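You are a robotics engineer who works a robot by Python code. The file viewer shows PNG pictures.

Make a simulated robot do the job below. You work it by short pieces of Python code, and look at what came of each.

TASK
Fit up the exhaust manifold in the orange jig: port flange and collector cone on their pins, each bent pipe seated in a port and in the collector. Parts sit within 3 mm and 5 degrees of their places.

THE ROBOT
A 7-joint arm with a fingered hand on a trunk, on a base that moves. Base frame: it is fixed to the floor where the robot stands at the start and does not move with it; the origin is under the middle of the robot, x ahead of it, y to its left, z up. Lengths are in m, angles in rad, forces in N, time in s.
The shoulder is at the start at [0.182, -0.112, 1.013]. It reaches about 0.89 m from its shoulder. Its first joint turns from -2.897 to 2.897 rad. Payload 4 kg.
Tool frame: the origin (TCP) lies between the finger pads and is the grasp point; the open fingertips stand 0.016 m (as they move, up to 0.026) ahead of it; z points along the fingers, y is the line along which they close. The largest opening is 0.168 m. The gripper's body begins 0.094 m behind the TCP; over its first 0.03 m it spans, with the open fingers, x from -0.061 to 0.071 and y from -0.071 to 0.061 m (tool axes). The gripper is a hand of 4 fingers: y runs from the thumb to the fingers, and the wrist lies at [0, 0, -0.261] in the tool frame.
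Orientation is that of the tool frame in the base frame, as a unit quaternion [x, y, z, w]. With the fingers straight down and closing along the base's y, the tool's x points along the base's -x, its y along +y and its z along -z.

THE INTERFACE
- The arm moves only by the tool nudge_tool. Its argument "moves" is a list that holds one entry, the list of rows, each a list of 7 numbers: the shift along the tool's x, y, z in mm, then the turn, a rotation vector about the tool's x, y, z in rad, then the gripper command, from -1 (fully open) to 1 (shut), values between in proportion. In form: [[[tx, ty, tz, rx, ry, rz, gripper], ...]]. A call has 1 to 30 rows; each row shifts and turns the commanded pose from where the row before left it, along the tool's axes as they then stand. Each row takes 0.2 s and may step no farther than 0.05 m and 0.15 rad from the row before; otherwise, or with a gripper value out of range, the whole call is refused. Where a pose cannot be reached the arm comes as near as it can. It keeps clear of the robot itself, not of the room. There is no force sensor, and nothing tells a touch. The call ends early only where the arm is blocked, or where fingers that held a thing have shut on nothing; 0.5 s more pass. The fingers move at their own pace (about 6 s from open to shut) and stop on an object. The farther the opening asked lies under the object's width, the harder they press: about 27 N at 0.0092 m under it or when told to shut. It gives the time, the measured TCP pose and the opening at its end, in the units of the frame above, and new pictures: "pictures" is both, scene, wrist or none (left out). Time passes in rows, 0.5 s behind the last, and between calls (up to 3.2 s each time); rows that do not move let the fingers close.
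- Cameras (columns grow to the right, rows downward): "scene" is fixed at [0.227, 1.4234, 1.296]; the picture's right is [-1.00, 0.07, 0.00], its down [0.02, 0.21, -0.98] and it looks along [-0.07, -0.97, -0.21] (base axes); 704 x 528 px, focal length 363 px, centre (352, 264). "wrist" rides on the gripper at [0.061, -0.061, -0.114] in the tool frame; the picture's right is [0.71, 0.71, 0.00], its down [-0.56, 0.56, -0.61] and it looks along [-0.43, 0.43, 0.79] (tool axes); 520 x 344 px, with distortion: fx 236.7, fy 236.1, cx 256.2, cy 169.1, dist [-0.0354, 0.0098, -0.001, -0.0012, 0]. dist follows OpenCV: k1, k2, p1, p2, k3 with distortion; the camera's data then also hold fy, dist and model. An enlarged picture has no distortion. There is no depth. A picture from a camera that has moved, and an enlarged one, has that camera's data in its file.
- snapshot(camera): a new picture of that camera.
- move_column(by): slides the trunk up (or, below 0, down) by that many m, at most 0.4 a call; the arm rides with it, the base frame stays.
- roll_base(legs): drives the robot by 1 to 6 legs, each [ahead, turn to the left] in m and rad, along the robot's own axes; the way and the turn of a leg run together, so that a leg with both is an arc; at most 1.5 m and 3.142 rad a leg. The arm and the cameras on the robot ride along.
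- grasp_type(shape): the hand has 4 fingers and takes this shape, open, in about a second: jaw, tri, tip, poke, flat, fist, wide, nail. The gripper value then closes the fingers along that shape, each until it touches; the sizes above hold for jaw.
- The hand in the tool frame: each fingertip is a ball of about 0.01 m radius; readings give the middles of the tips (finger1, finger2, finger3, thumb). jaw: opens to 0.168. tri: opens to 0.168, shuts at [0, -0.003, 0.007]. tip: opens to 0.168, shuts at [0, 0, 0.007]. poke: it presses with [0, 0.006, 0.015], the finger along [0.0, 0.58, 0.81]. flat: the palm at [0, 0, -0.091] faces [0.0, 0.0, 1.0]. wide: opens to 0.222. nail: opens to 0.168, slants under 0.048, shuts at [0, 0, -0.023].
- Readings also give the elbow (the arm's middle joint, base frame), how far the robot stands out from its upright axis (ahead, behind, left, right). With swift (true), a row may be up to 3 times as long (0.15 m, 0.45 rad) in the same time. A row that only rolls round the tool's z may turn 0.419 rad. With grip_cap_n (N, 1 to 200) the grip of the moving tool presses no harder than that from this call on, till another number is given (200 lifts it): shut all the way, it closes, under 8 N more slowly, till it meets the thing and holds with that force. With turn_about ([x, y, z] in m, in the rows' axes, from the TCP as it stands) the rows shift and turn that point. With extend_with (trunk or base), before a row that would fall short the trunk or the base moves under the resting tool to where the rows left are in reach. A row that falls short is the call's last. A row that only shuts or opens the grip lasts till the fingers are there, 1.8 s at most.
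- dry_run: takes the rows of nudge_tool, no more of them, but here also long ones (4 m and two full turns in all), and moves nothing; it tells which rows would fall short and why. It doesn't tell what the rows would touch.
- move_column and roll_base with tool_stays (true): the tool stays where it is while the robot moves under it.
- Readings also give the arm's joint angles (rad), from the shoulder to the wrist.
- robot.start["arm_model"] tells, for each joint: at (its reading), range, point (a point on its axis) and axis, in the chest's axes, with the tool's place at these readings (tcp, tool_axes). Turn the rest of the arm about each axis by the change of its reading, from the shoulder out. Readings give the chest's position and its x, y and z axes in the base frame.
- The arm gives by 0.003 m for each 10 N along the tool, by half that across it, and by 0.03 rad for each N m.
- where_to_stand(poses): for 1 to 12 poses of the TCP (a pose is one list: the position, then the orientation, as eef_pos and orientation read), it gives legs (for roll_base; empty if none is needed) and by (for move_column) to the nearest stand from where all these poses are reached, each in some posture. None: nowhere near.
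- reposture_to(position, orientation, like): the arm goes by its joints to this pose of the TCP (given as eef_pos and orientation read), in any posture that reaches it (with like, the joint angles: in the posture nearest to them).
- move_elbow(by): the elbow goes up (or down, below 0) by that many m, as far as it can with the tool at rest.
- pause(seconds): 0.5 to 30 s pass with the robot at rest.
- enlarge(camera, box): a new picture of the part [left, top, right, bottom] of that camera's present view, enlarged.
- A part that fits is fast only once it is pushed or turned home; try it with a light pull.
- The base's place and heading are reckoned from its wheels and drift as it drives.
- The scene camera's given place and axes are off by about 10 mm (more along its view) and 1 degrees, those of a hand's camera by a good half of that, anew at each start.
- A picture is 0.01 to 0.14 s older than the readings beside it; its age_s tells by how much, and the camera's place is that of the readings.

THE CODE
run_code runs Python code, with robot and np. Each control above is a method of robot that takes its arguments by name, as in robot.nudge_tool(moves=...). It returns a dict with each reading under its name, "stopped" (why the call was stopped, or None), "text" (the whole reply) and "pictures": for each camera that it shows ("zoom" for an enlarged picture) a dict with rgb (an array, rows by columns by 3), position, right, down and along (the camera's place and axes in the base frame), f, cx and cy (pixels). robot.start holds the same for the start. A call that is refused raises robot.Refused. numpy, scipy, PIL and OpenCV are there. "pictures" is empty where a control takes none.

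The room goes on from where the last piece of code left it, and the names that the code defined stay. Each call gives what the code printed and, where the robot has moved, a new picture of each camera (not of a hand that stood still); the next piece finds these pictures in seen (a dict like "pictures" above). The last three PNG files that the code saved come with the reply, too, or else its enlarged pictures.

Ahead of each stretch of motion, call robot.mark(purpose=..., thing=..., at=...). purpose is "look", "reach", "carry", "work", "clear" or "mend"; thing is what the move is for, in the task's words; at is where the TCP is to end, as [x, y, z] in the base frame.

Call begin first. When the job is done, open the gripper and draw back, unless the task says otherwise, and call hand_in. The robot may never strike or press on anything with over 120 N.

Request:
begin()

```text
The code runs in /workdir/runs/start0.
t: 0.0
eef_pos: [0.4127, -0.2345, 1.1753]
orientation: [0.0, 1.0, 0.0, 0.001]
width: 0.1681
shape: jaw
fingertips: [[0.0926, -0.001, 0.0076], [-0.0002, 0.0925, 0.0071], [-0.0935, 0.0009, 0.007], [-0.0005, -0.0928, 0.0068]]
joint angles: [0.745, -0.262, -0.199, 1.621, 0.0, 1.719, -2.054]
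elbow: [0.1657, -0.1063, 1.3576]
trunk travel left (down, up): [-0.577, 0.013]
robot x, y, heading: [0.003, 0.0025, 0.002]
stands out: [0.518, 0.255, 0.267, 0.339]
chest position: [0.0001, 0.0009, 1.0923]
chest axes: [[1.0, 0.0, 0.0], [0.0, 1.0, 0.0], [0.0, 0.0, 1.0]]
at 0 s; pictures: scene, wrist
```

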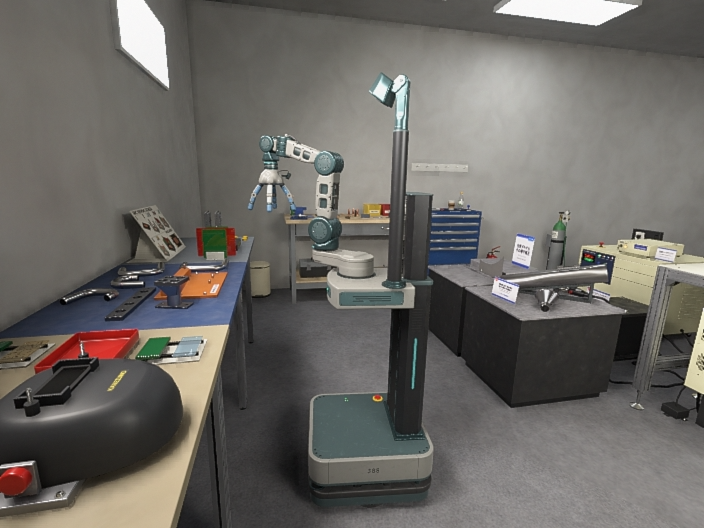

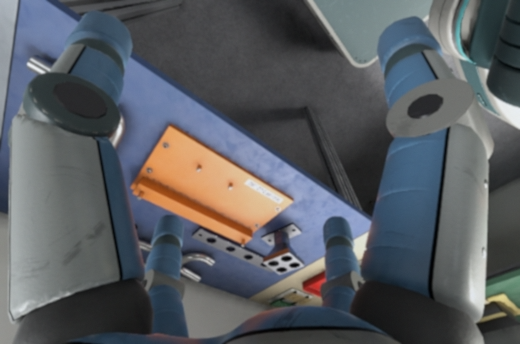

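```python
print(robot.start.keys())
print(robot.start['text'])
print(robot.start['arm_model'])
for k,v in robot.start['pictures'].items():
    print(k,{a:b for a,b in v.items() if a!='rgb'})
a=robot.enlarge(camera='scene',box=[40,215,260,350])
b=robot.enlarge(camera='wrist',box=[110,110,340,310])
for r in (a,b):
    for k,v in r['pictures'].items():
        print(k,v['rgb'].shape,{a:b for a,b in v.items() if a!='rgb'})
```

```text
dict_keys(['stopped', 'text', 't', 'eef_pos', 'orientation', 'width', 'shape', 'fingertips', 'joint angles', 'elbow', 'trunk travel left (down, up)', 'robot x, y, heading', 'stands out', 'chest position', 'chest axes', 'pictures', 'arm_model'])
t: 0.0
eef_pos: [0.4127, -0.2345, 1.1753]
orientation: [0.0, 1.0, 0.0, 0.001]
width: 0.1681
shape: jaw
fingertips: [[0.0926, -0.001, 0.0076], [-0.0002, 0.0925, 0.0071], [-0.0935, 0.0009, 0.007], [-0.0005, -0.0928, 0.0068]]
joint angles: [0.745, -0.262, -0.199, 1.621, 0.0, 1.719, -2.054]
elbow: [0.1657, -0.1063, 1.3576]
trunk travel left (down, up): [-0.577, 0.013]
robot x, y, heading: [0.003, 0.0025, 0.002]
stands out: [0.518, 0.255, 0.267, 0.339]
chest position: [0.0001, 0.0009, 1.0923]
chest axes: [[1.0, 0.0, 0.0], [0.0, 1.0, 0.0], [0.0, 0.0, 1.0]]
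{'at': [0.74456, -0.26128, -0.19862, 1.62071, 0.0, 1.7195, -2.05443], 'range': [[-2.86234, 2.86234], [-2.35619, 2.35619], [-1.46608, 2.05949], [0.03491, 2.56563], [-1.46608, 1.46608], [-2.00713, 2.00713], [-3.00197, 3.00197]], 'point': [[0.06, 0.0, -0.1597], [0.1821, -0.1125, -0.0797], [0.1821, -0.1125, 0.0001], [0.1675, -0.1048, 0.2643], [0.348, -0.1995, 0.3312], [0.4136, -0.2339, 0.3423], [0.4136, -0.2339, 0.2723]], 'axis': [[0.0, 0.0, -1.0], [0.0, 0.0, -1.0], [0.4647, 0.8855, 0.0], [0.4647, 0.8855, 0.0], [0.1312, -0.0689, -0.989], [0.4648, 0.8854, 0.0], [0.0, 0.0, -1.0]], 'slides': [False, False, False, False, False, False, False], 'tcp': [0.4136, -0.2339, 0.0815], 'tool_axes': [[-1.0, -0.0002, 0.0], [-0.0002, 1.0, 0.0], [0.0, 0.0, -1.0]]}
scene {'position': array([0.227 , 1.4234, 1.296 ]), 'right': array([-0.9973,  0.0737,  0.    ]), 'down': array([ 0.0156,  0.2115, -0.9773]), 'along': array([-0.0721, -0.9746, -0.212 ]), 'f': 362.8, 'cx': 352.0, 'cy': 264.0, 'age_s': 0.113}
wrist {'position': array([ 0.3527, -0.2934,  1.2881]), 'right': array([-7.067e-01,  7.075e-01,  6.000e-04]), 'down': array([0.5586, 0.5573, 0.6144]), 'along': array([ 0.4343,  0.4346, -0.789 ]), 'f': 236.7, 'cx': 256.2, 'cy': 169.1, 'fy': 236.1, 'dist': array([-0.0354,  0.0098, -0.001 , -0.0012,  0.    ]), 'model': 'radial', 'age_s': 0.112}
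zoom (528, 704, 3) {'position': array([0.227 , 1.4234, 1.296 ]), 'right': array([-0.9973,  0.0737,  0.    ]), 'down': array([ 0.0156,  0.2115, -0.9773]), 'along': array([-0.0721, -0.9746, -0.212 ]), 'f': 1161.0, 'cx': 998.4, 'cy': 204.8, 'age_s': 0.113}
zoom (347, 520, 3) {'position': array([ 0.3527, -0.2934,  1.2881]), 'right': array([-7.067e-01,  7.075e-01,  6.000e-04]), 'down': array([0.5586, 0.5573, 0.6144]), 'along': array([ 0.4343,  0.4346, -0.789 ]), 'f': 401.6, 'cx': 313.9, 'cy': 101.5, 'age_s': 0.112}
at 0 s; pictures: 002_zoom.png, 003_zoom.png
```

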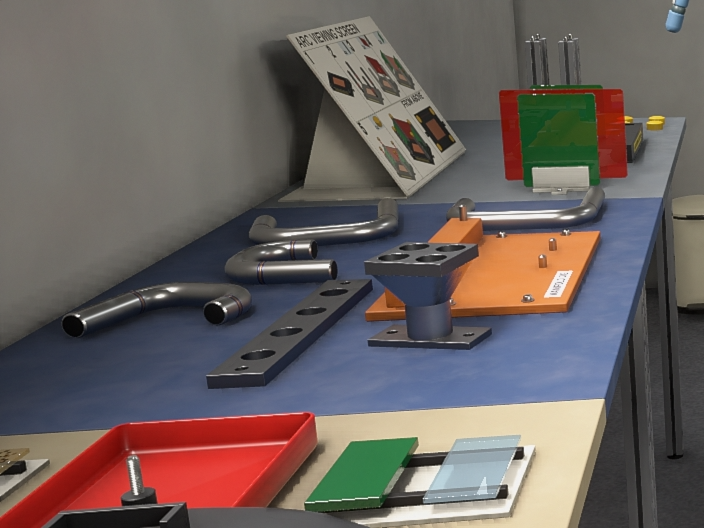

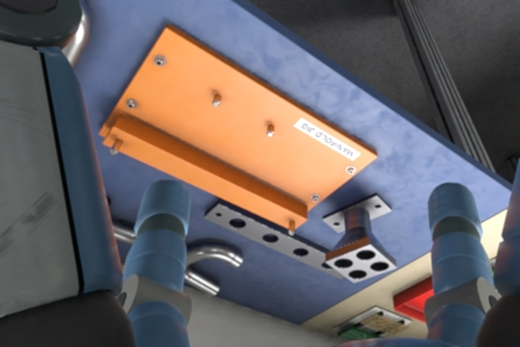

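```python
import pickle, cv2
from PIL import Image
from scipy.spatial.transform import Rotation as Rot
P={}
def zoom(name,cam,box):
    r=robot.enlarge(camera=cam,box=box)
    p=r['pictures']['zoom']; P[name]=p
    return p
def save(name,p=None,s=1):
    p=p or P[name]
    im=Image.fromarray(p['rgb'])
    if s!=1: im=im.resize((int(im.width*s),int(im.height*s)),Image.BICUBIC)
    im.save(name+'.png')
P['s0']=a['pictures']['zoom'];P['w0']=b['pictures']['zoom']
zoom('s1','scene',[50,250,170,340]);zoom('s2','scene',[130,245,246,332]);zoom('s3','scene',[100,245,180,305])
for n in ('s1','s2','s3'): save(n,s=1.5)
```

```text
at 0 s; pictures: s1.png, s2.png, s3.png
```

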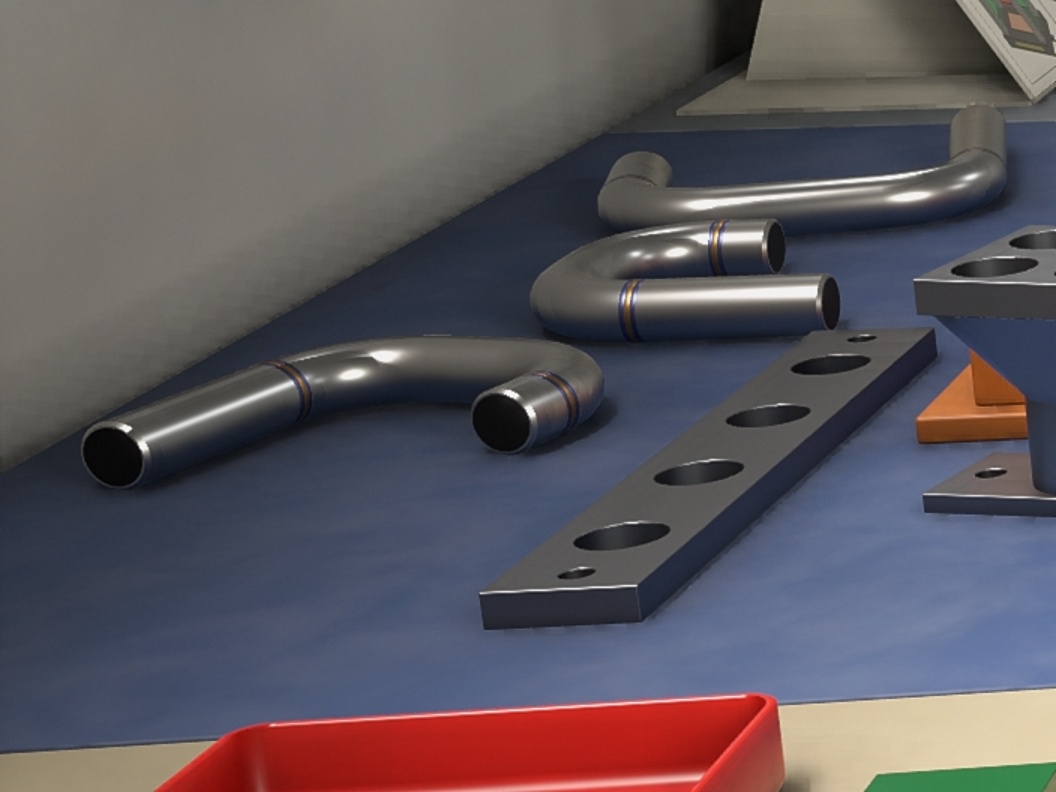

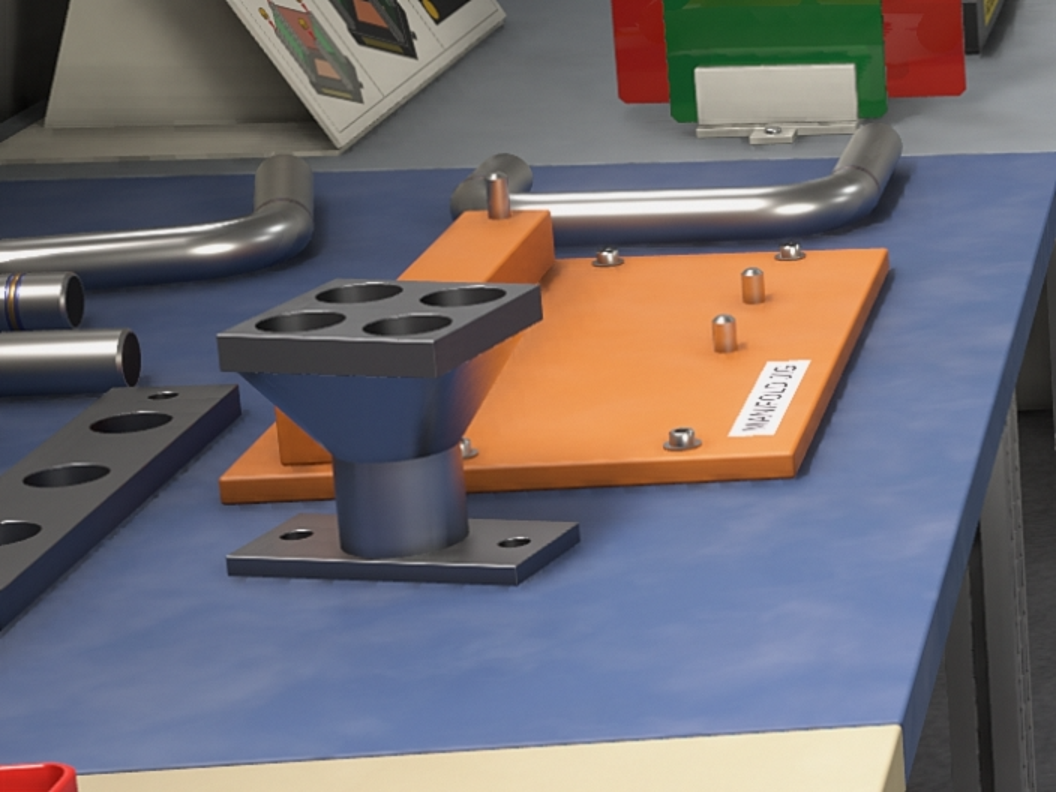

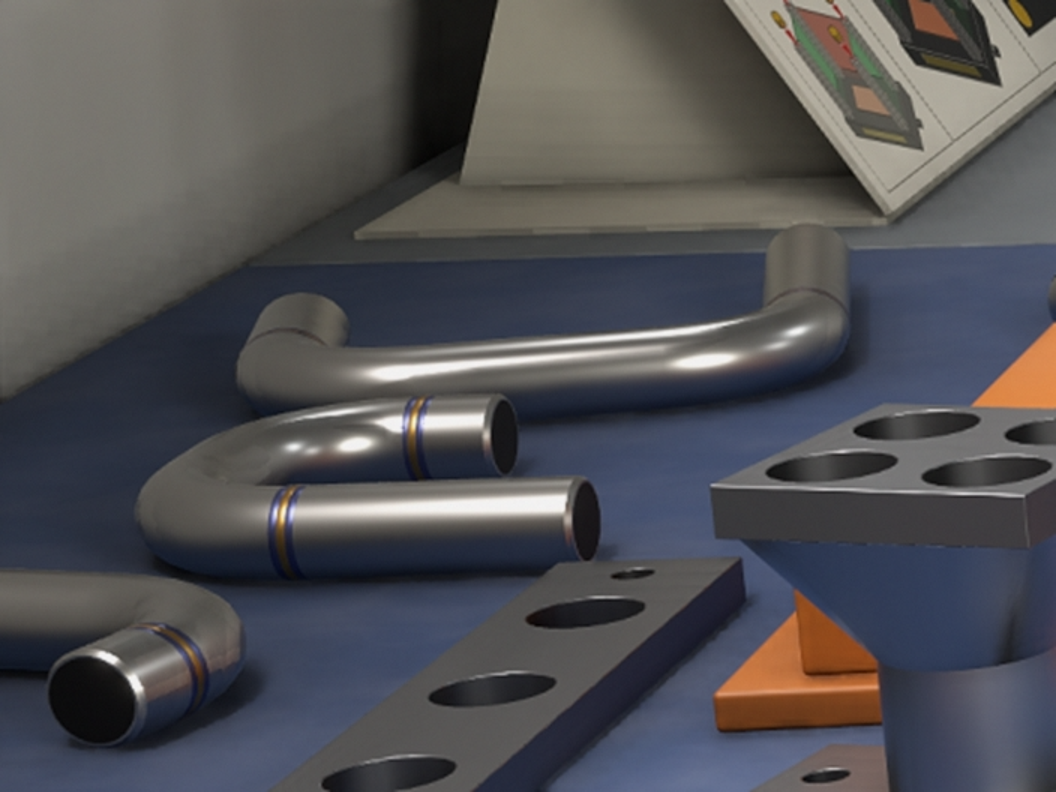

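```python
zoom('w1','wrist',[125,115,305,255]);zoom('w2','wrist',[185,200,315,290]);zoom('w3','wrist',[0,30,210,310])
for n in ('w1','w2','w3'): save(n,s=2); print(P[n]['rgb'].shape,P[n]['f'])
```

```text
(347, 520, 3) 577.5
(347, 520, 3) 894.1
(347, 520, 3) 283.8
at 0 s; pictures: w1.png, w2.png, w3.png
```

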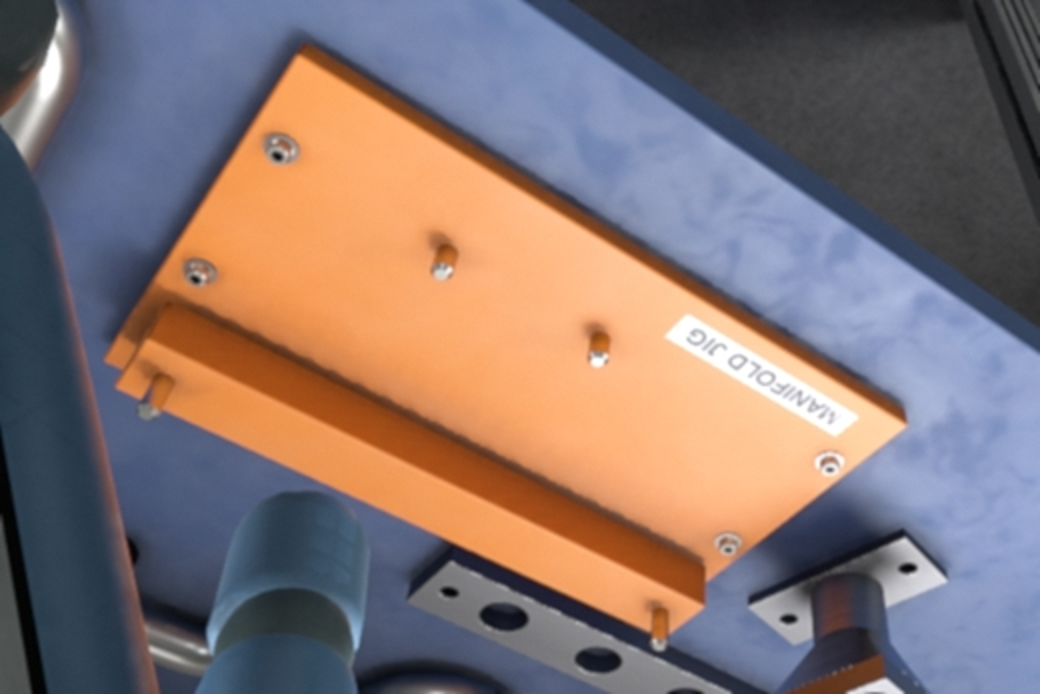

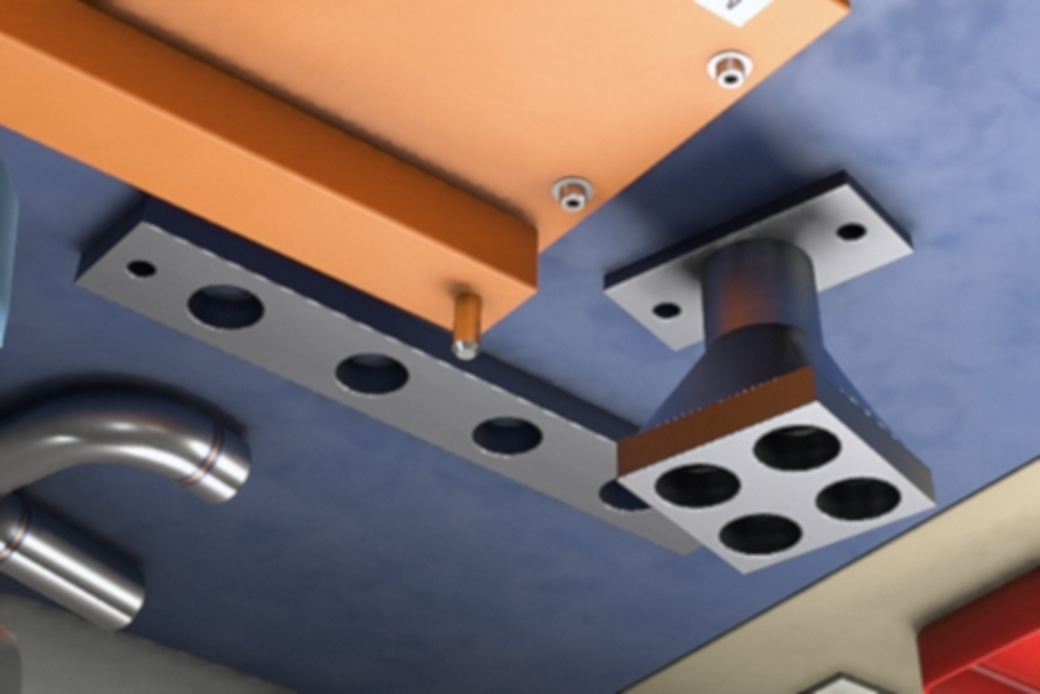

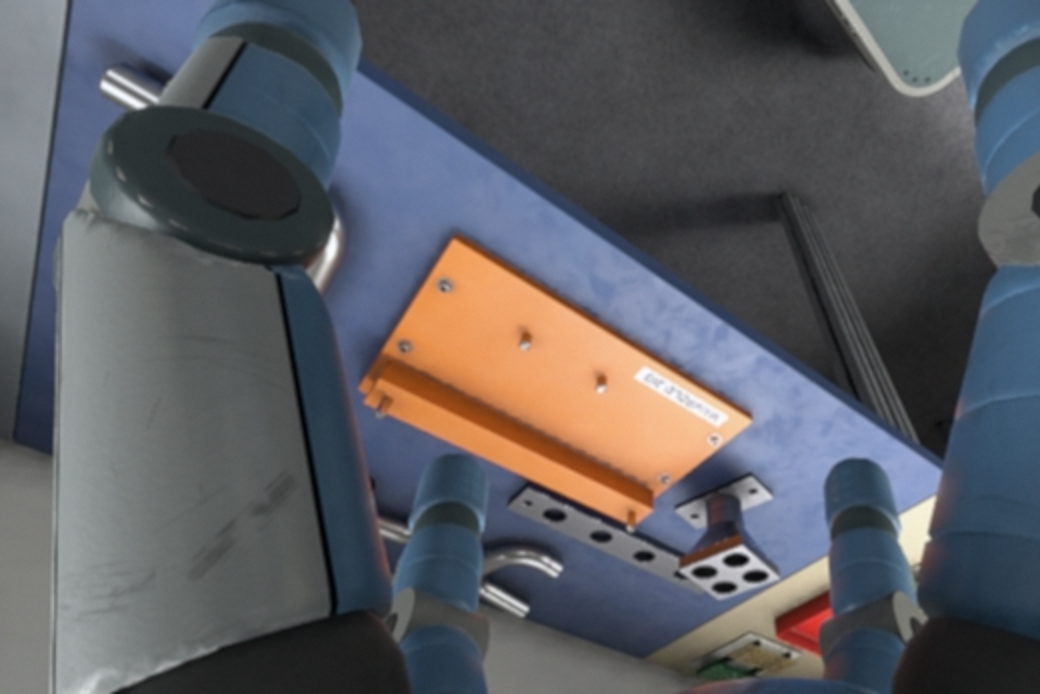

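```python
from scipy.optimize import least_squares
np.set_printoptions(precision=4,suppress=True,linewidth=150)
def camR(p):
    R=np.stack([p['right'],p['down'],p['along']],1)
    U,_,Vt=np.linalg.svd(R); return U@Vt
CAL={'s':np.zeros(6),'w':np.zeros(6)}
def cam(name,cal=None):
    cal=cal or CAL
    p=P[name]; R=camR(p); c=cal[name[0]]
    return np.array(p['position'])+R@c[:3], R@Rot.from_rotvec(c[3:]).as_matrix()
def proj(name,X,cal=None):
    p=P[name]; o,R=cam(name,cal); q=(np.asarray(X)-o)@R
    return np.stack([p['cx']+p['f']*q[...,0]/q[...,2],p['cy']+p['f']*q[...,1]/q[...,2]],-1)
def ray(name,uv,cal=None):
    p=P[name]; o,R=cam(name,cal)
    d=R@np.array([(uv[0]-p['cx'])/p['f'],(uv[1]-p['cy'])/p['f'],1]); return o,d/np.linalg.norm(d)
def onz(name,uv,z,s=1):
    o,d=ray(name,np.array(uv)/s); return o+d*(z-o[2])/d[2]
def tri(obs):
    A=np.zeros((3,3));b=np.zeros(3)
    for n,uv in obs:
        o,d=ray(n,uv);M=np.eye(3)-np.outer(d,d);A+=M;b+=M@o
    X=np.linalg.solve(A,b)
    return X,[np.linalg.norm(np.cross(X-ray(n,uv)[0],ray(n,uv)[1])) for n,uv in obs]
OBS={}
def add(img,s,**k):
    for n,uv in k.items():
        OBS.setdefault(n,{})[img]=np.array(uv,float)/s
add('s2',1.5,jA=(887,249),jB=(795,457),jC=(221,480),sc1=(790,245),sc2=(607,250),sc3=(682,431),cp1=(752,269),cp2=(724,317),fp1=(497,174),
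    c1=(359,292),c2=(462,295),c3=(300,321),c4=(407,324),cb1=(296,535),cb2=(514,542),ct2=(541,284),ct4=(435,340),ct3=(219,333),ct1=(337,279))
add('s1',1.5,fh1=(861,338),f1=(830,364),f2=(767,415),f3=(698,472),f4=(621,535),fh2=(576,573),fc1=(934,328),fc2=(811,331),fc3=(479,593),fc4=(638,586))
add('w1',2,jA=(300,52),jB=(906,423),jD=(105,360),sc1=(278,155),sc2=(197,277),sc3=(830,468),cp1=(442,271),cp2=(598,359),fp1=(148,411),fp2=(659,644))
add('w2',2,fh1=(141,268),f1=(225,306),f2=(372,373),f3=(507,436),c1=(697,485),c2=(797,447),c3=(760,534),c4=(858,498),cb1=(666,311),cb2=(850,232),ct1=(618,478),ct2=(815,402),ct4=(935,503),ct3=(746,573),fc1=(142,221),fc2=(76,282),fc3=(684,555))
for n,o in OBS.items():
    if len({k[0] for k in o})>1:
        X,e=tri(list(o.items()));print(n,X,np.round(e,4))
```

```text
jA [ 0.6561 -0.2568  0.8828] [0.0326 0.0326]
jB [0.6132 0.0818 0.8788] [0.0258 0.0258]
sc1 [ 0.7004 -0.2373  0.8885] [0.032 0.032]
sc2 [ 0.7884 -0.2273  0.8865] [0.0328 0.0328]
sc3 [0.6601 0.0749 0.8865] [0.027 0.027]
cp1 [ 0.6946 -0.1527  0.8969] [0.0312 0.0312]
cp2 [ 0.6837 -0.0679  0.8963] [0.0294 0.0294]
fp1 [ 0.8344 -0.2092  0.9284] [0.0316 0.0316]
c1 [0.7528 0.1582 0.965 ] [0.0253 0.0253]
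c2 [0.7119 0.1635 0.9653] [0.0253 0.0253]
c3 [0.7582 0.1988 0.9647] [0.0247 0.0247]
c4 [0.7172 0.2038 0.9649] [0.0246 0.0246]
cb1 [0.7775 0.1722 0.8742] [0.0262 0.0262]
cb2 [0.6919 0.182  0.875 ] [0.0256 0.0256]
ct2 [0.689  0.1454 0.9656] [0.0247 0.0247]
ct4 [0.6993 0.2248 0.9648] [0.024 0.024]
ct3 [0.7799 0.2162 0.9649] [0.0246 0.0246]
ct1 [0.7702 0.1362 0.9646] [0.0255 0.0255]
fh1 [0.9021 0.0049 0.8799] [0.0295 0.0295]
f1 [0.8978 0.0434 0.8796] [0.0289 0.0289]
f2 [0.89   0.1149 0.8795] [0.0281 0.0281]
f3 [0.8824 0.1859 0.8794] [0.0268 0.0268]
fc1 [ 0.8782 -0.0126  0.8796] [0.0292 0.0292]
fc2 [ 0.929  -0.0069  0.8794] [0.0301 0.0301]
fc3 [0.8941 0.3123 0.8785] [0.025 0.025]
at 0 s; pictures: none, as the robot has not moved
```

```python
zoom('s4','scene',[225,150,321,222]);save('s4',s=1.5)
zoom('s5','scene',[240,60,460,320]);save('s5',s=1.5)
zoom('w4','wrist',[0,0,520,344]);save('w4',s=2)
st=robot.start
def pose(r): return np.array(r['eef_pos']),Rot.from_quat(r['orientation']).as_matrix()
p0,R0=pose(st)
tips=p0+np.array(st['fingertips'])@R0.T
print(tips); print(proj('s4',tips)*1.5); print(proj('w4',tips)*2)
print(robot.snapshot(camera='wrist').keys())
```

```text
[[ 0.3201 -0.2355  1.1675]
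 [ 0.4129 -0.142   1.1682]
 [ 0.5062 -0.2336  1.1685]
 [ 0.4132 -0.3273  1.1685]]
[[872.43   708.5439]
 [616.9814 727.1132]
 [411.0624 709.1417]
 [666.4453 690.8147]]
[[785.1152  80.4754]
 [667.7834 447.9715]
 [347.4939 450.7146]
 [220.8681  86.1352]]
dict_keys(['stopped', 'text', 'taken', 'pictures'])
at 0 s; pictures: s4.png, s5.png, w4.png
```

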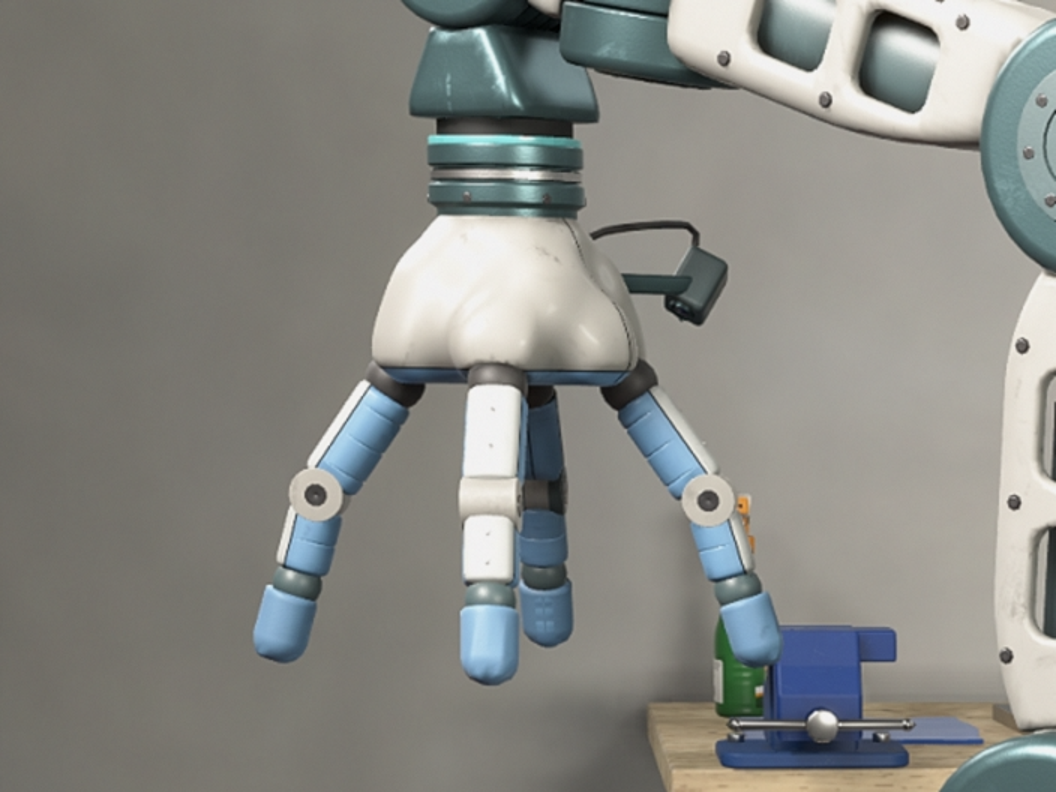

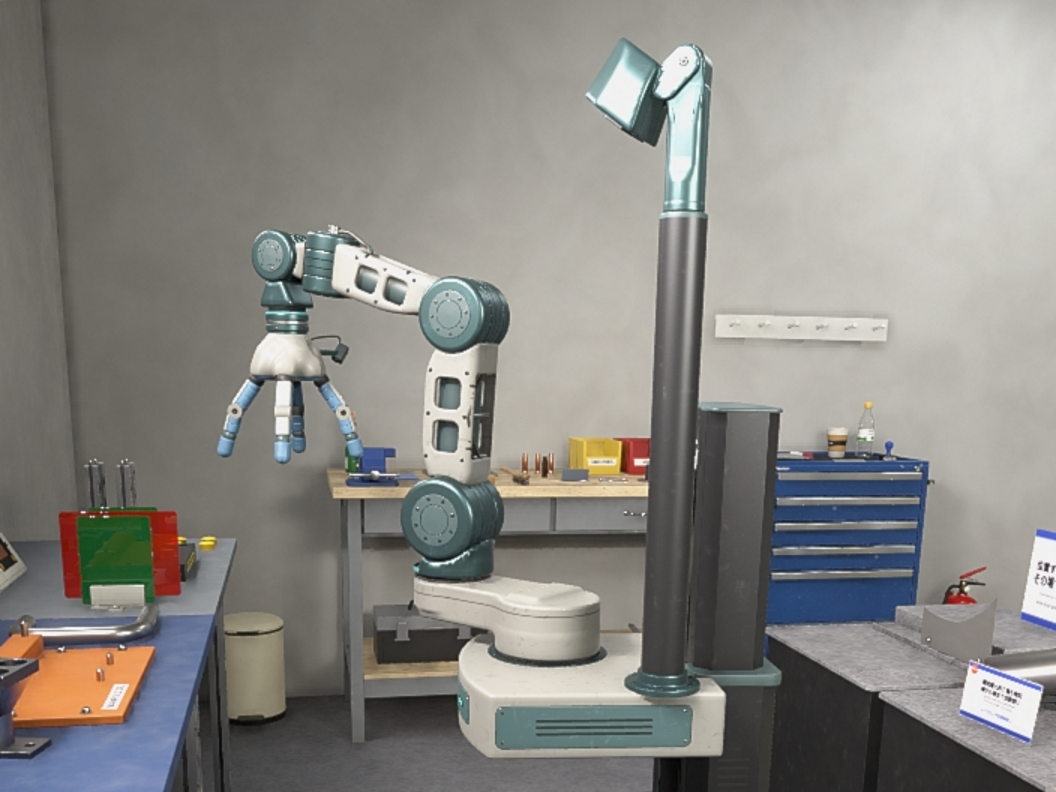

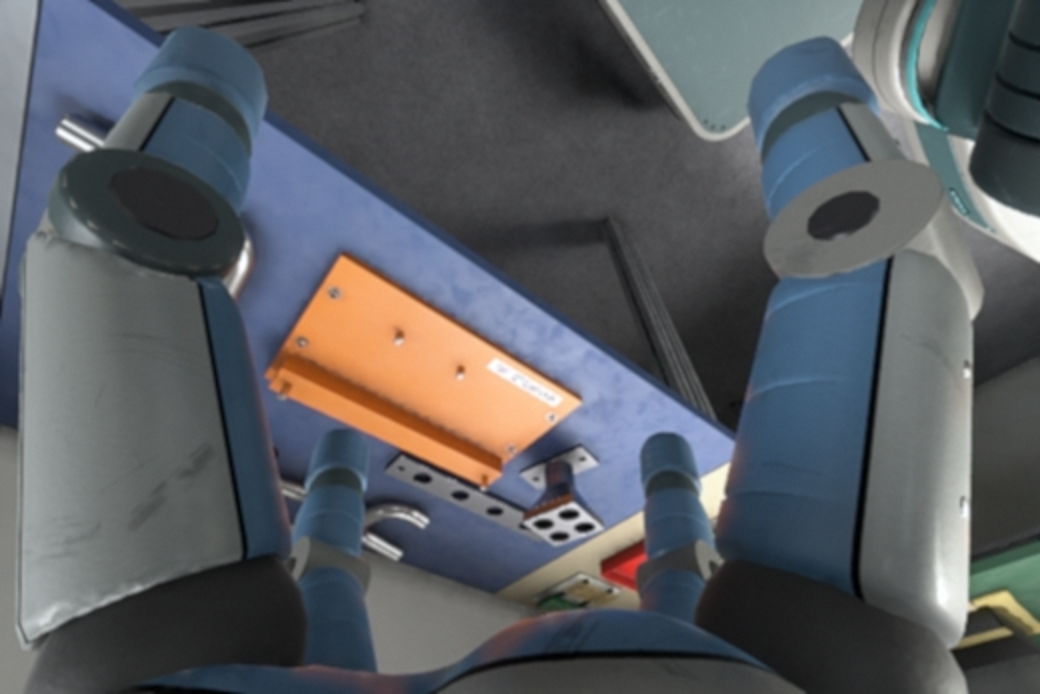

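```python
FIX=[]  # (img, X, uv, sigma px)
for X,uv in zip(tips,[(753,642),(490,659),(280,638),(547,623)]): FIX.append(('s4',X,np.array(uv)/1.5,2.0))
for X,uv in zip(tips,[(803,80),(665,455),(342,452),(207,72)]): FIX.append(('w4',X,np.array(uv)/2,3.0))
LEVEL=[['jA','jB','jC','jD'],['fh1','f1','f2','f3','f4','fh2','fc1','fc2','fc3','fc4'],['c1','c2','c3','c4','ct1','ct2','ct3','ct4'],['cb1','cb2'],['cp1','cp2'],['fp1','fp2'],['sc1','sc2','sc3']]
def BA():
    names=list(OBS)
    X0=[]
    for n in names:
        o=OBS[n]
        X0.append(tri(list(o.items()))[0] if len({k[0] for k in o})>1 else onz(*list(o.items())[0],0.88))
    def f(x):
        cal={'s':x[:6],'w':x[6:12]};X=dict(zip(names,x[12:].reshape(-1,3)))
        r=[x[:6]/[.01,.01,.02,.0175,.0175,.0175],x[6:12]/[.005,.005,.008,.01,.01,.01]]
        for n in names:
            for im,uv in OBS[n].items(): r.append((proj(im,X[n],cal)-uv)/1.0)
        for im,Xf,uv,s in FIX: r.append((proj(im,Xf,cal)-uv)/s)
        for g in LEVEL:
            z=np.array([X[n][2] for n in g]); r.append((z-z.mean())/0.0002)
        return np.concatenate(r)
    s=least_squares(f,np.r_[CAL['s'],CAL['w'],np.ravel(X0)],x_scale=0.01)
    CAL['s']=s.x[:6];CAL['w']=s.x[6:12]
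    sd=np.sqrt(np.diag(np.linalg.inv(s.jac.T@s.jac)))
    print(s.cost,CAL,sd[:15])
    return dict(zip(names,s.x[12:].reshape(-1,3)))
X=BA()
for n in X: print(n,X[n])
d=lambda a,b:np.linalg.norm(X[a]-X[b])
for a_,b_ in [('fp1','fp2'),('fh1','fh2'),('cp1','cp2'),('cb1','cb2'),('f1','f2'),('f2','f3'),('f3','f4'),('c1','c2'),('c1','c3'),('ct1','ct2'),('fc1','fc2'),('fc2','fc3')]: print(a_,b_,d(a_,b_))
```

```text
12.939168709524123 {'s': array([ 0.0044, -0.0041,  0.0231, -0.0138,  0.026 , -0.0145]), 'w': array([-0.0007, -0.0023,  0.0036, -0.0112,  0.009 , -0.0101])} [0.0069 0.0032 0.0111 0.0019 0.0043 0.0035 0.0012 0.001  0.0011 0.0032 0.0051 0.0036 0.002  0.0019 0.0022]
jA [ 0.6258 -0.2539  0.8722]
jB [0.5853 0.0801 0.8721]
jC [0.7969 0.1044 0.8721]
sc1 [ 0.6676 -0.2345  0.8803]
sc2 [ 0.7513 -0.2241  0.8804]
sc3 [0.6311 0.0715 0.8803]
cp1 [ 0.6628 -0.1524  0.8892]
cp2 [ 0.6529 -0.0694  0.8892]
fp1 [ 0.7938 -0.2069  0.9229]
c1 [0.7208 0.148  0.9596]
c2 [0.6816 0.1537 0.9596]
c3 [0.7265 0.1878 0.9596]
c4 [0.6871 0.1933 0.9596]
cb1 [0.7452 0.1653 0.8701]
cb2 [0.6626 0.1766 0.8701]
ct2 [0.6591 0.1364 0.9596]
ct4 [0.6699 0.2144 0.9596]
ct3 [0.7476 0.2047 0.9597]
ct1 [0.7371 0.1262 0.9596]
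fh1 [0.8627 0.0009 0.8759]
f1 [0.8591 0.0384 0.8759]
f2 [0.8527 0.1081 0.8759]
f3 [0.8463 0.1776 0.8759]
f4 [0.8405 0.2455 0.8759]
fh2 [0.8366 0.2836 0.8759]
fc1 [ 0.8394 -0.016   0.8758]
fc2 [ 0.8882 -0.0104  0.8758]
fc3 [0.8588 0.3018 0.8759]
fc4 [0.8094 0.2972 0.8759]
jD [ 0.8379 -0.227   0.8721]
fp2 [0.7608 0.075  0.9229]
fp1 fp2 0.28385189935390154
fh1 fh2 0.2838278672364474
cp1 cp2 0.08355686085992219
cb1 cb2 0.08333169547229197
f1 f2 0.07000851393811024
f2 f3 0.06979114247841482
f3 f4 0.06820410417892565
c1 c2 0.03969589776989831
c1 c3 0.04024193360317697
ct1 ct2 0.0786672933412791
fc1 fc2 0.049033843383107865
fc2 fc3 0.3136149103715201
at 0 s; pictures: none, as the robot has not moved
```

```python
def ztop(name,uv,Xref,s):
    o,d=ray(name,np.array(uv)/s); t=((Xref-o)[:2]@d[:2])/(d[:2]@d[:2]); return (o+t*d)[2]
print('table',ztop('s1',(484,630),X['fc3'],1.5),ztop('s1',(641,622),X['fc4'],1.5),ztop('s2',(796,479),X['jB'],1.5),ztop('s2',(222,504),X['jC'],1.5))
print('cone plate bottom',ztop('s2',(438,377),X['ct4'],1.5),'rail top',ztop('s2',(499,216),X['fp1'],1.5))
ZT=0.860
def size(name,px,Xp,s): 
    o,R=cam(name); return px/s/P[name]['f']*((Xp-o)@R[:,2])
r=0.0125
for n,img,e1,e2 in [('A','s1',(113,457),(501,422)),('B','s3',(586,520),(504,436)),('C','s3',(807,260),(304,330)),('D','s2',(876,150),(504,179))]:
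    a1=onz(img,e1,ZT+r,1.5);a2=onz(img,e2,ZT+r,1.5);print(n,a1,a2,np.linalg.norm(a1-a2))
print(size('s3',89,onz('s3',(560,520),ZT+r,1.5),1.5), size('s1',96,X['f4'],1.5),size('s1',38,X['fh2'],1.5),size('s2',24,X['cp2'],1.5),size('s2',89,X['c4'],1.5))
print('table edge',onz('s2',(898,727),ZT,1.5),onz('s2',(1056,185),ZT,1.5),onz('s1',(0,474),ZT,1.5),onz('s1',(605,134),ZT,1.5))
def rectify(name,z,x0,x1,y0,y1,res,out=None):
    # top view: up = +x, left = +y
    xs=np.arange(x1,x0,-res);ys=np.arange(y1,y0,-res)
    XX,YY=np.meshgrid(xs,ys,indexing='ij')
    uv=proj(name,np.stack([XX,YY,np.full_like(XX,z)],-1)).astype(np.float32)-0.5
    im=cv2.remap(P[name]['rgb'],uv[...,0],uv[...,1],cv2.INTER_CUBIC)
    if out: Image.fromarray(im).save(out)
    return im
rectify('s0',ZT+r,0.45,1.25,-0.65,0.5,0.001,'top.png')
zoom('s6','scene',[190,250,450,528]);save('s6',s=1.5)
```

```text
table 0.862444954812956 0.8626865487597957 0.8619309911072872 0.862319553538587
cone plate bottom 0.9458621715737299 rail top 0.9022684416255917
A [1.0782 0.1406 0.8725] [0.9572 0.1023 0.8725] 0.12688646341047058
B [ 0.9053 -0.067   0.8725] [ 0.9732 -0.1651  0.8725] 0.11932377418173974
C [ 0.9783 -0.4134  0.8725] [ 1.1037 -0.308   0.8725] 0.16376757830018146
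D [ 0.6844 -0.4831  0.8725] [ 0.8639 -0.4128  0.8725] 0.1927545197496133
0.02694814029956499 0.03467554186026944 0.013291603156569767 0.010710037582970856 0.03233568206532771
table edge [0.486  0.3394 0.86  ] [ 0.5788 -0.4483  0.86  ] [1.1326 0.1225 0.86  ] [ 1.1982 -0.4575  0.86  ]
at 0 s; pictures: top.png, s6.png
```

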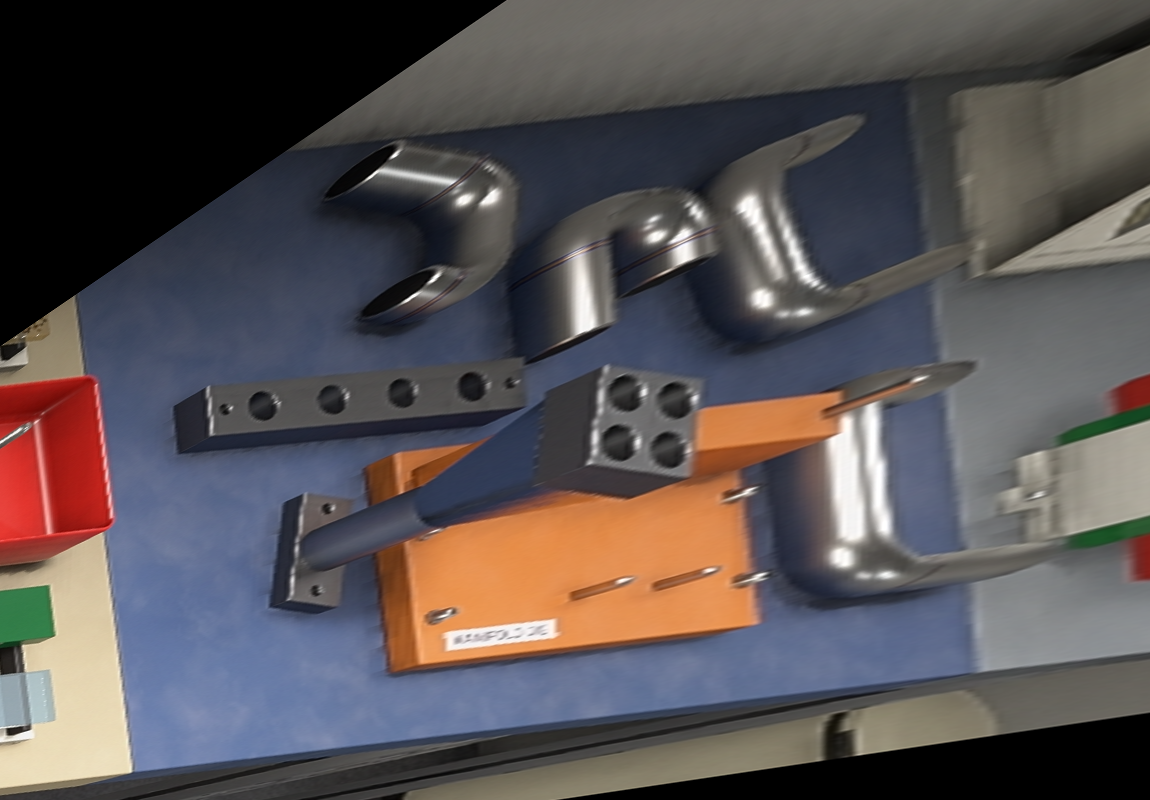

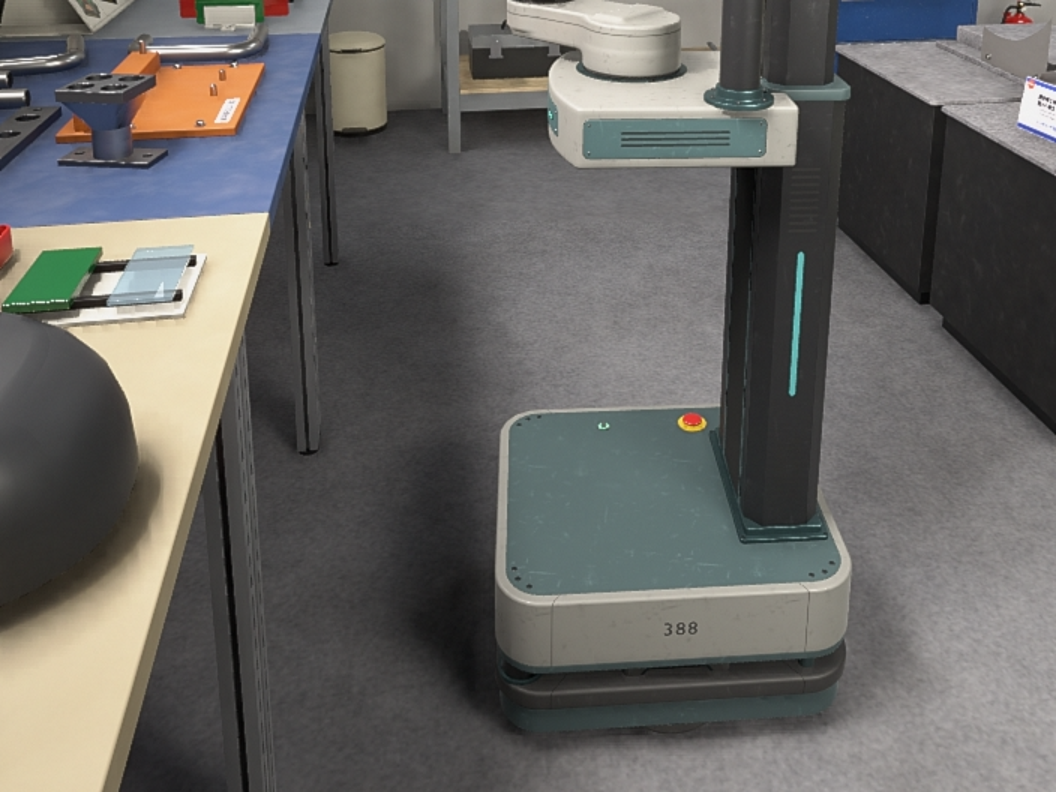

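```python
ZT=0.8623
AM=st['arm_model'];q_at=np.array(AM['at']);RNG=np.array(AM['range']);PT=np.array(AM['point']);AX=np.array(AM['axis']);AX/=np.linalg.norm(AX,axis=1)[:,None]
def Rz(a): return np.array([[np.cos(a),-np.sin(a),0],[np.sin(a),np.cos(a),0],[0,0,1]])
def rod(k,a):
    K=np.array([[0,-k[2],k[1]],[k[2],0,-k[0]],[-k[1],k[0],0]]);return np.eye(3)+np.sin(a)*K+(1-np.cos(a))*K@K
def fk(q,base=(0,0,0,1.0923),full=False):
    R=Rz(base[2]);t=np.array([base[0],base[1],base[3]]);pts=[]
    for i in range(7):
        pts.append(R@PT[i]+t)
        Ri=rod(AX[i],q[i]-q_at[i]); t=t+R@(PT[i]-Ri@PT[i]);R=R@Ri
    p=R@np.array(AM['tcp'])+t;Rt=R@np.array(AM['tool_axes']).T
    return (p,Rt,np.array(pts)) if full else (p,Rt)
def ik(p,R,base,q0,wmid=0.003,wq=0.0):
    mid=RNG.mean(1);half=(RNG[:,1]-RNG[:,0])/2;q0=np.clip(q0,RNG[:,0]+1e-3,RNG[:,1]-1e-3)
    def f(q):
        pp,RR=fk(q,base)
        return np.r_[pp-p,0.3*Rot.from_matrix(RR@R.T).as_rotvec(),wmid*((q-mid)/half)**3,wq*(q-q0)]
    s=least_squares(f,q0,bounds=(RNG[:,0],RNG[:,1]),max_nfev=60)
    return s.x,np.linalg.norm(s.fun[:6]),np.min(np.minimum(s.x-RNG[:,0],RNG[:,1]-s.x))
def Rdown(yaw): # yaw = heading of tool y minus 90deg
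    return Rz(yaw)@np.diag([-1.,1,-1])
print(fk(np.array(st['joint angles'])))
cc=(X['cp1']+X['cp2'])/2;fc=(X['fp1']+X['fp2'])/2
ey=X['fp2']-X['fp1'];ey[2]=0;ey/=np.linalg.norm(ey);ex=np.array([ey[1],-ey[0],0]);ez=np.array([0,0,1.])
print(cc,fc,np.arctan2(ex[1],ex[0]),(fc-cc)@ex,(fc-cc)@ey)
ports={n:fc+ey*k*0.0698 for n,k in zip('CBAD',(-1.5,-.5,.5,1.5))}
holes={n:cc+0.02*(i*ex+j*ey) for n,(i,j) in zip('CBAD',((-1,-1),(1,-1),(1,1),(-1,1)))}
r=0.014
PI={}
for n,img,e1,e2 in [('A','s1',(113,457),(501,422)),('B','s3',(586,520),(504,436)),('C','s3',(807,262),(304,332)),('D','s2',(876,150),(504,179))]:
    a1=onz(img,e1,ZT+r,1.5);a2=onz(img,e2,ZT+r,1.5)
    L=np.linalg.norm((ports[n]-holes[n])[:2]);D=np.linalg.norm(a1-a2)
    ang=np.arctan2(*(a2-a1)[[1,0]])-np.arctan2(0.054,L)
    u=np.array([np.cos(ang),np.sin(ang),0]);v=np.array([u[1],-u[0],0])
    H=0.11 if n in 'AB' else 0.145
    PI[n]=dict(e=a1,u=u,v=v,L=L,H=H,g=a1-v*H+u*L*0.43)
    print(n,L,D,np.sqrt(D*D-L*L),np.degrees(ang),PI[n]['g'])
# chest front, table legs
for uv,z in [((548,95),0.93),((560,108),0.93),((580,112),0.93)]: print('chest',onz('s6',uv,z,1.5))
print('leg',onz('s6',(308,453),0,1.5),'base',onz('s6',(497,585),0.25,1.5),onz('s6',(500,430),0.25,1.5))
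print('leg w',onz('w4',(606,220),0,2))
```

```text
(array([ 0.4136, -0.2339,  1.1738]), array([[-1.    , -0.    ,  0.0005],
       [-0.0001,  1.    , -0.0003],
       [-0.0005, -0.0003, -1.    ]]))
[ 0.6579 -0.1109  0.8892] [ 0.7773 -0.0659  0.9229] 0.11669965310183845 0.12389084161506664 0.03078138882298486
A 0.11349051174562387 0.12574550690272449 0.05414643339998988 -187.8971458780336 [1.007  0.0496 0.8763]
B 0.1050976949434844 0.11825082098387926 0.05420084114594308 -82.51085169251012 [ 1.0141 -0.0843  0.8763]
C 0.1536612863799803 0.16196464184900608 0.05119330305153684 20.609054724465583 [ 0.981  -0.2348  0.8763]
D 0.18450074651658618 0.19102128109046404 0.049483374624862506 5.073950470868212 [ 0.7465 -0.3147  0.8763]
chest [0.1827 0.1367 0.93  ]
chest [0.1698 0.1939 0.93  ]
chest [0.1465 0.2112 0.93  ]
leg [ 0.6441 -0.4946  0.    ] base [0.2506 0.1857 0.25  ] [ 0.2522 -0.1716  0.25  ]
leg w [0.545  0.3163 0.    ]
at 0 s; pictures: none, as the robot has not moved
```

```python
rng=np.random.default_rng(0)
def frame(x,z): 
    x=x/np.linalg.norm(x);z=z/np.linalg.norm(z);return np.stack([x,np.cross(z,x),z],1)
def poses(n,roll):
    q=PI[n];Rp=frame(q['u'],-ez)@Rz(roll);pp=q['g']+ez*0.008
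    u=holes[n]-ports[n];u[2]=0;u/=np.linalg.norm(u)
    Rq=frame(u,np.cross(u,-ez))@Rz(roll);pq=ports[n]+u*q['L']*0.43;pq[2]=0.902+q['H']
    return pp,Rp,pq,Rq
def best(p,R,base,sg,N=5):
    out=[]
    for i in range(N):
        q0=np.array([rng.uniform(-1.5,1.5),rng.uniform(-1.5,1.5),0.7,1.2,rng.uniform(-1,1),sg*1.3,rng.uniform(-2,2)])
        q,e,m=ik(p,R,base,q0)
        out.append((round(e,3),-m,q))
    out.sort(key=lambda t:t[:2]);return out[0]
import time;t0=time.time()
for base in [(0.32,0,0.0,1.0923)]:
    for n in 'CBAD':
        for roll in (0,np.pi):
            pp,Rp,pq,Rq=poses(n,roll)
            print(n,round(roll,2),'pick',best(pp,Rp,base,1),'\n      place-',best(pq,Rq,base,-1),'\n      place+',best(pq,Rq,base,1))
print(time.time()-t0)
```

```text
C 0 pick (np.float64(0.0), np.float64(-0.9407844970944461), array([ 0.3606,  0.0162,  0.7873,  1.288 , -0.0002,  1.0663,  0.8343])) 
      place- (np.float64(0.019), np.float64(-1.6586731987899839e-13), array([-0.1585, -0.4786,  0.739 ,  2.4778,  1.4661,  0.8439, -1.4426])) 
      place+ (np.float64(0.019), np.float64(-5.955118620448729e-10), array([-0.1585, -0.4786,  0.739 ,  2.4778,  1.4661,  0.8439, -1.4426]))
C 3.14 pick (np.float64(0.0), np.float64(-0.8475451449692675), array([ 0.8645, -0.6478,  0.9029,  1.0791, -0.0002,  1.1596, -2.1471])) 
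      place- (np.float64(0.019), np.float64(-2.6439073153028403e-11), array([-0.1585, -0.4786,  0.739 ,  2.4778,  1.4661,  0.8439,  1.699 ])) 
      place+ (np.float64(0.019), np.float64(-3.3654282249884204e-08), array([-0.1585, -0.4786,  0.739 ,  2.4778,  1.4661,  0.8439,  1.699 ]))
B 0 pick (np.float64(0.0), np.float64(-0.324733180608336), array([-0.5446,  0.8779,  0.9876,  0.9237,  0.0001,  1.2303,  2.6772])) 
      place- (np.float64(0.0), np.float64(-0.10244075116309359), array([ 0.3144, -1.6037,  0.826 ,  2.4632,  1.3353,  1.0035, -1.2937])) 
      place+ (np.float64(0.066), np.float64(-4.440892098500626e-16), array([-1.335 ,  2.0477,  0.7397,  2.5656, -1.3305, -2.0071,  1.8609]))
B 3.14 pick (np.float64(0.0), np.float64(-0.9587352877933646), array([ 0.1323,  0.    ,  0.7644,  1.3288, -0.0002,  1.0484, -0.263 ])) 
      place- (np.float64(0.02), np.float64(-1.3078427230084344e-13), array([-2.0308,  1.8721,  0.9492,  1.79  ,  1.4661, -0.0963,  1.1601])) 
      place+ (np.float64(0.0), np.float64(-0.11207696204349116), array([ 0.3271, -1.6167,  0.8292,  2.4536,  1.3449,  1.0053,  1.8364]))
A 0 pick (np.float64(0.0), np.float64(-0.9901870543778579), array([-0.0408, -0.0517,  0.7236,  1.401 , -0.0002,  1.0169, -1.3404])) 
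      place- (np.float64(0.0), np.float64(-0.07496886444113082), array([ 0.294 , -1.9178,  0.8073,  2.4907,  1.2787,  1.07  , -1.2407])) 
      place+ (np.float64(0.0), np.float64(-0.07497407352805618), array([ 0.294 , -1.9178,  0.8073,  2.4907,  1.2787,  1.07  , -1.2407]))
A 3.14 pick (np.float64(0.0), np.float64(-0.9487701179576724), array([-0.4337,  0.4762,  0.7771,  1.3061, -0.0002,  1.0584,  1.6662])) 
      place- (np.float64(0.016), np.float64(-1.2878587085651816e-14), array([-2.4001,  2.0348,  0.93  ,  1.8711,  1.4661, -0.1505,  1.2184])) 
      place+ (np.float64(0.0), np.float64(-0.08608007707855325), array([ 0.3082, -1.9296,  0.8117,  2.4795,  1.2921,  1.0695,  1.886 ]))
D 0 pick (np.float64(0.0), np.float64(-0.6904418523335634), array([-0.0447,  1.0588,  0.4444,  1.8752, -0.0002,  0.822 ,  0.4682])) 
      place- (np.float64(0.011), np.float64(-1.312283615106935e-13), array([-2.7104,  2.1665,  0.759 ,  2.1001,  1.4661, -0.2339, -1.8698])) 
      place+ (np.float64(0.011), np.float64(-3.9412917374193057e-13), array([-2.7104,  2.1665,  0.759 ,  2.1   ,  1.4661, -0.2339, -1.8698]))
D 3.14 pick (np.float64(0.0), np.float64(-0.6858092006697798), array([ 1.4575, -1.0506,  0.4416,  1.8798, -0.0002,  0.8202, -2.0662])) 
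      place- (np.float64(0.0), np.float64(-3.062641078965811e-06), array([ 0.3267, -2.3011,  0.665 ,  2.5656,  1.3573,  1.1721,  1.8017])) 
      place+ (np.float64(0.0), np.float64(-3.3545035575954785e-06), array([ 0.3267, -2.3011,  0.665 ,  2.5656,  1.3573,  1.1721,  1.8017]))
5.560528516769409
at 0 s; pictures: none, as the robot has not moved
```

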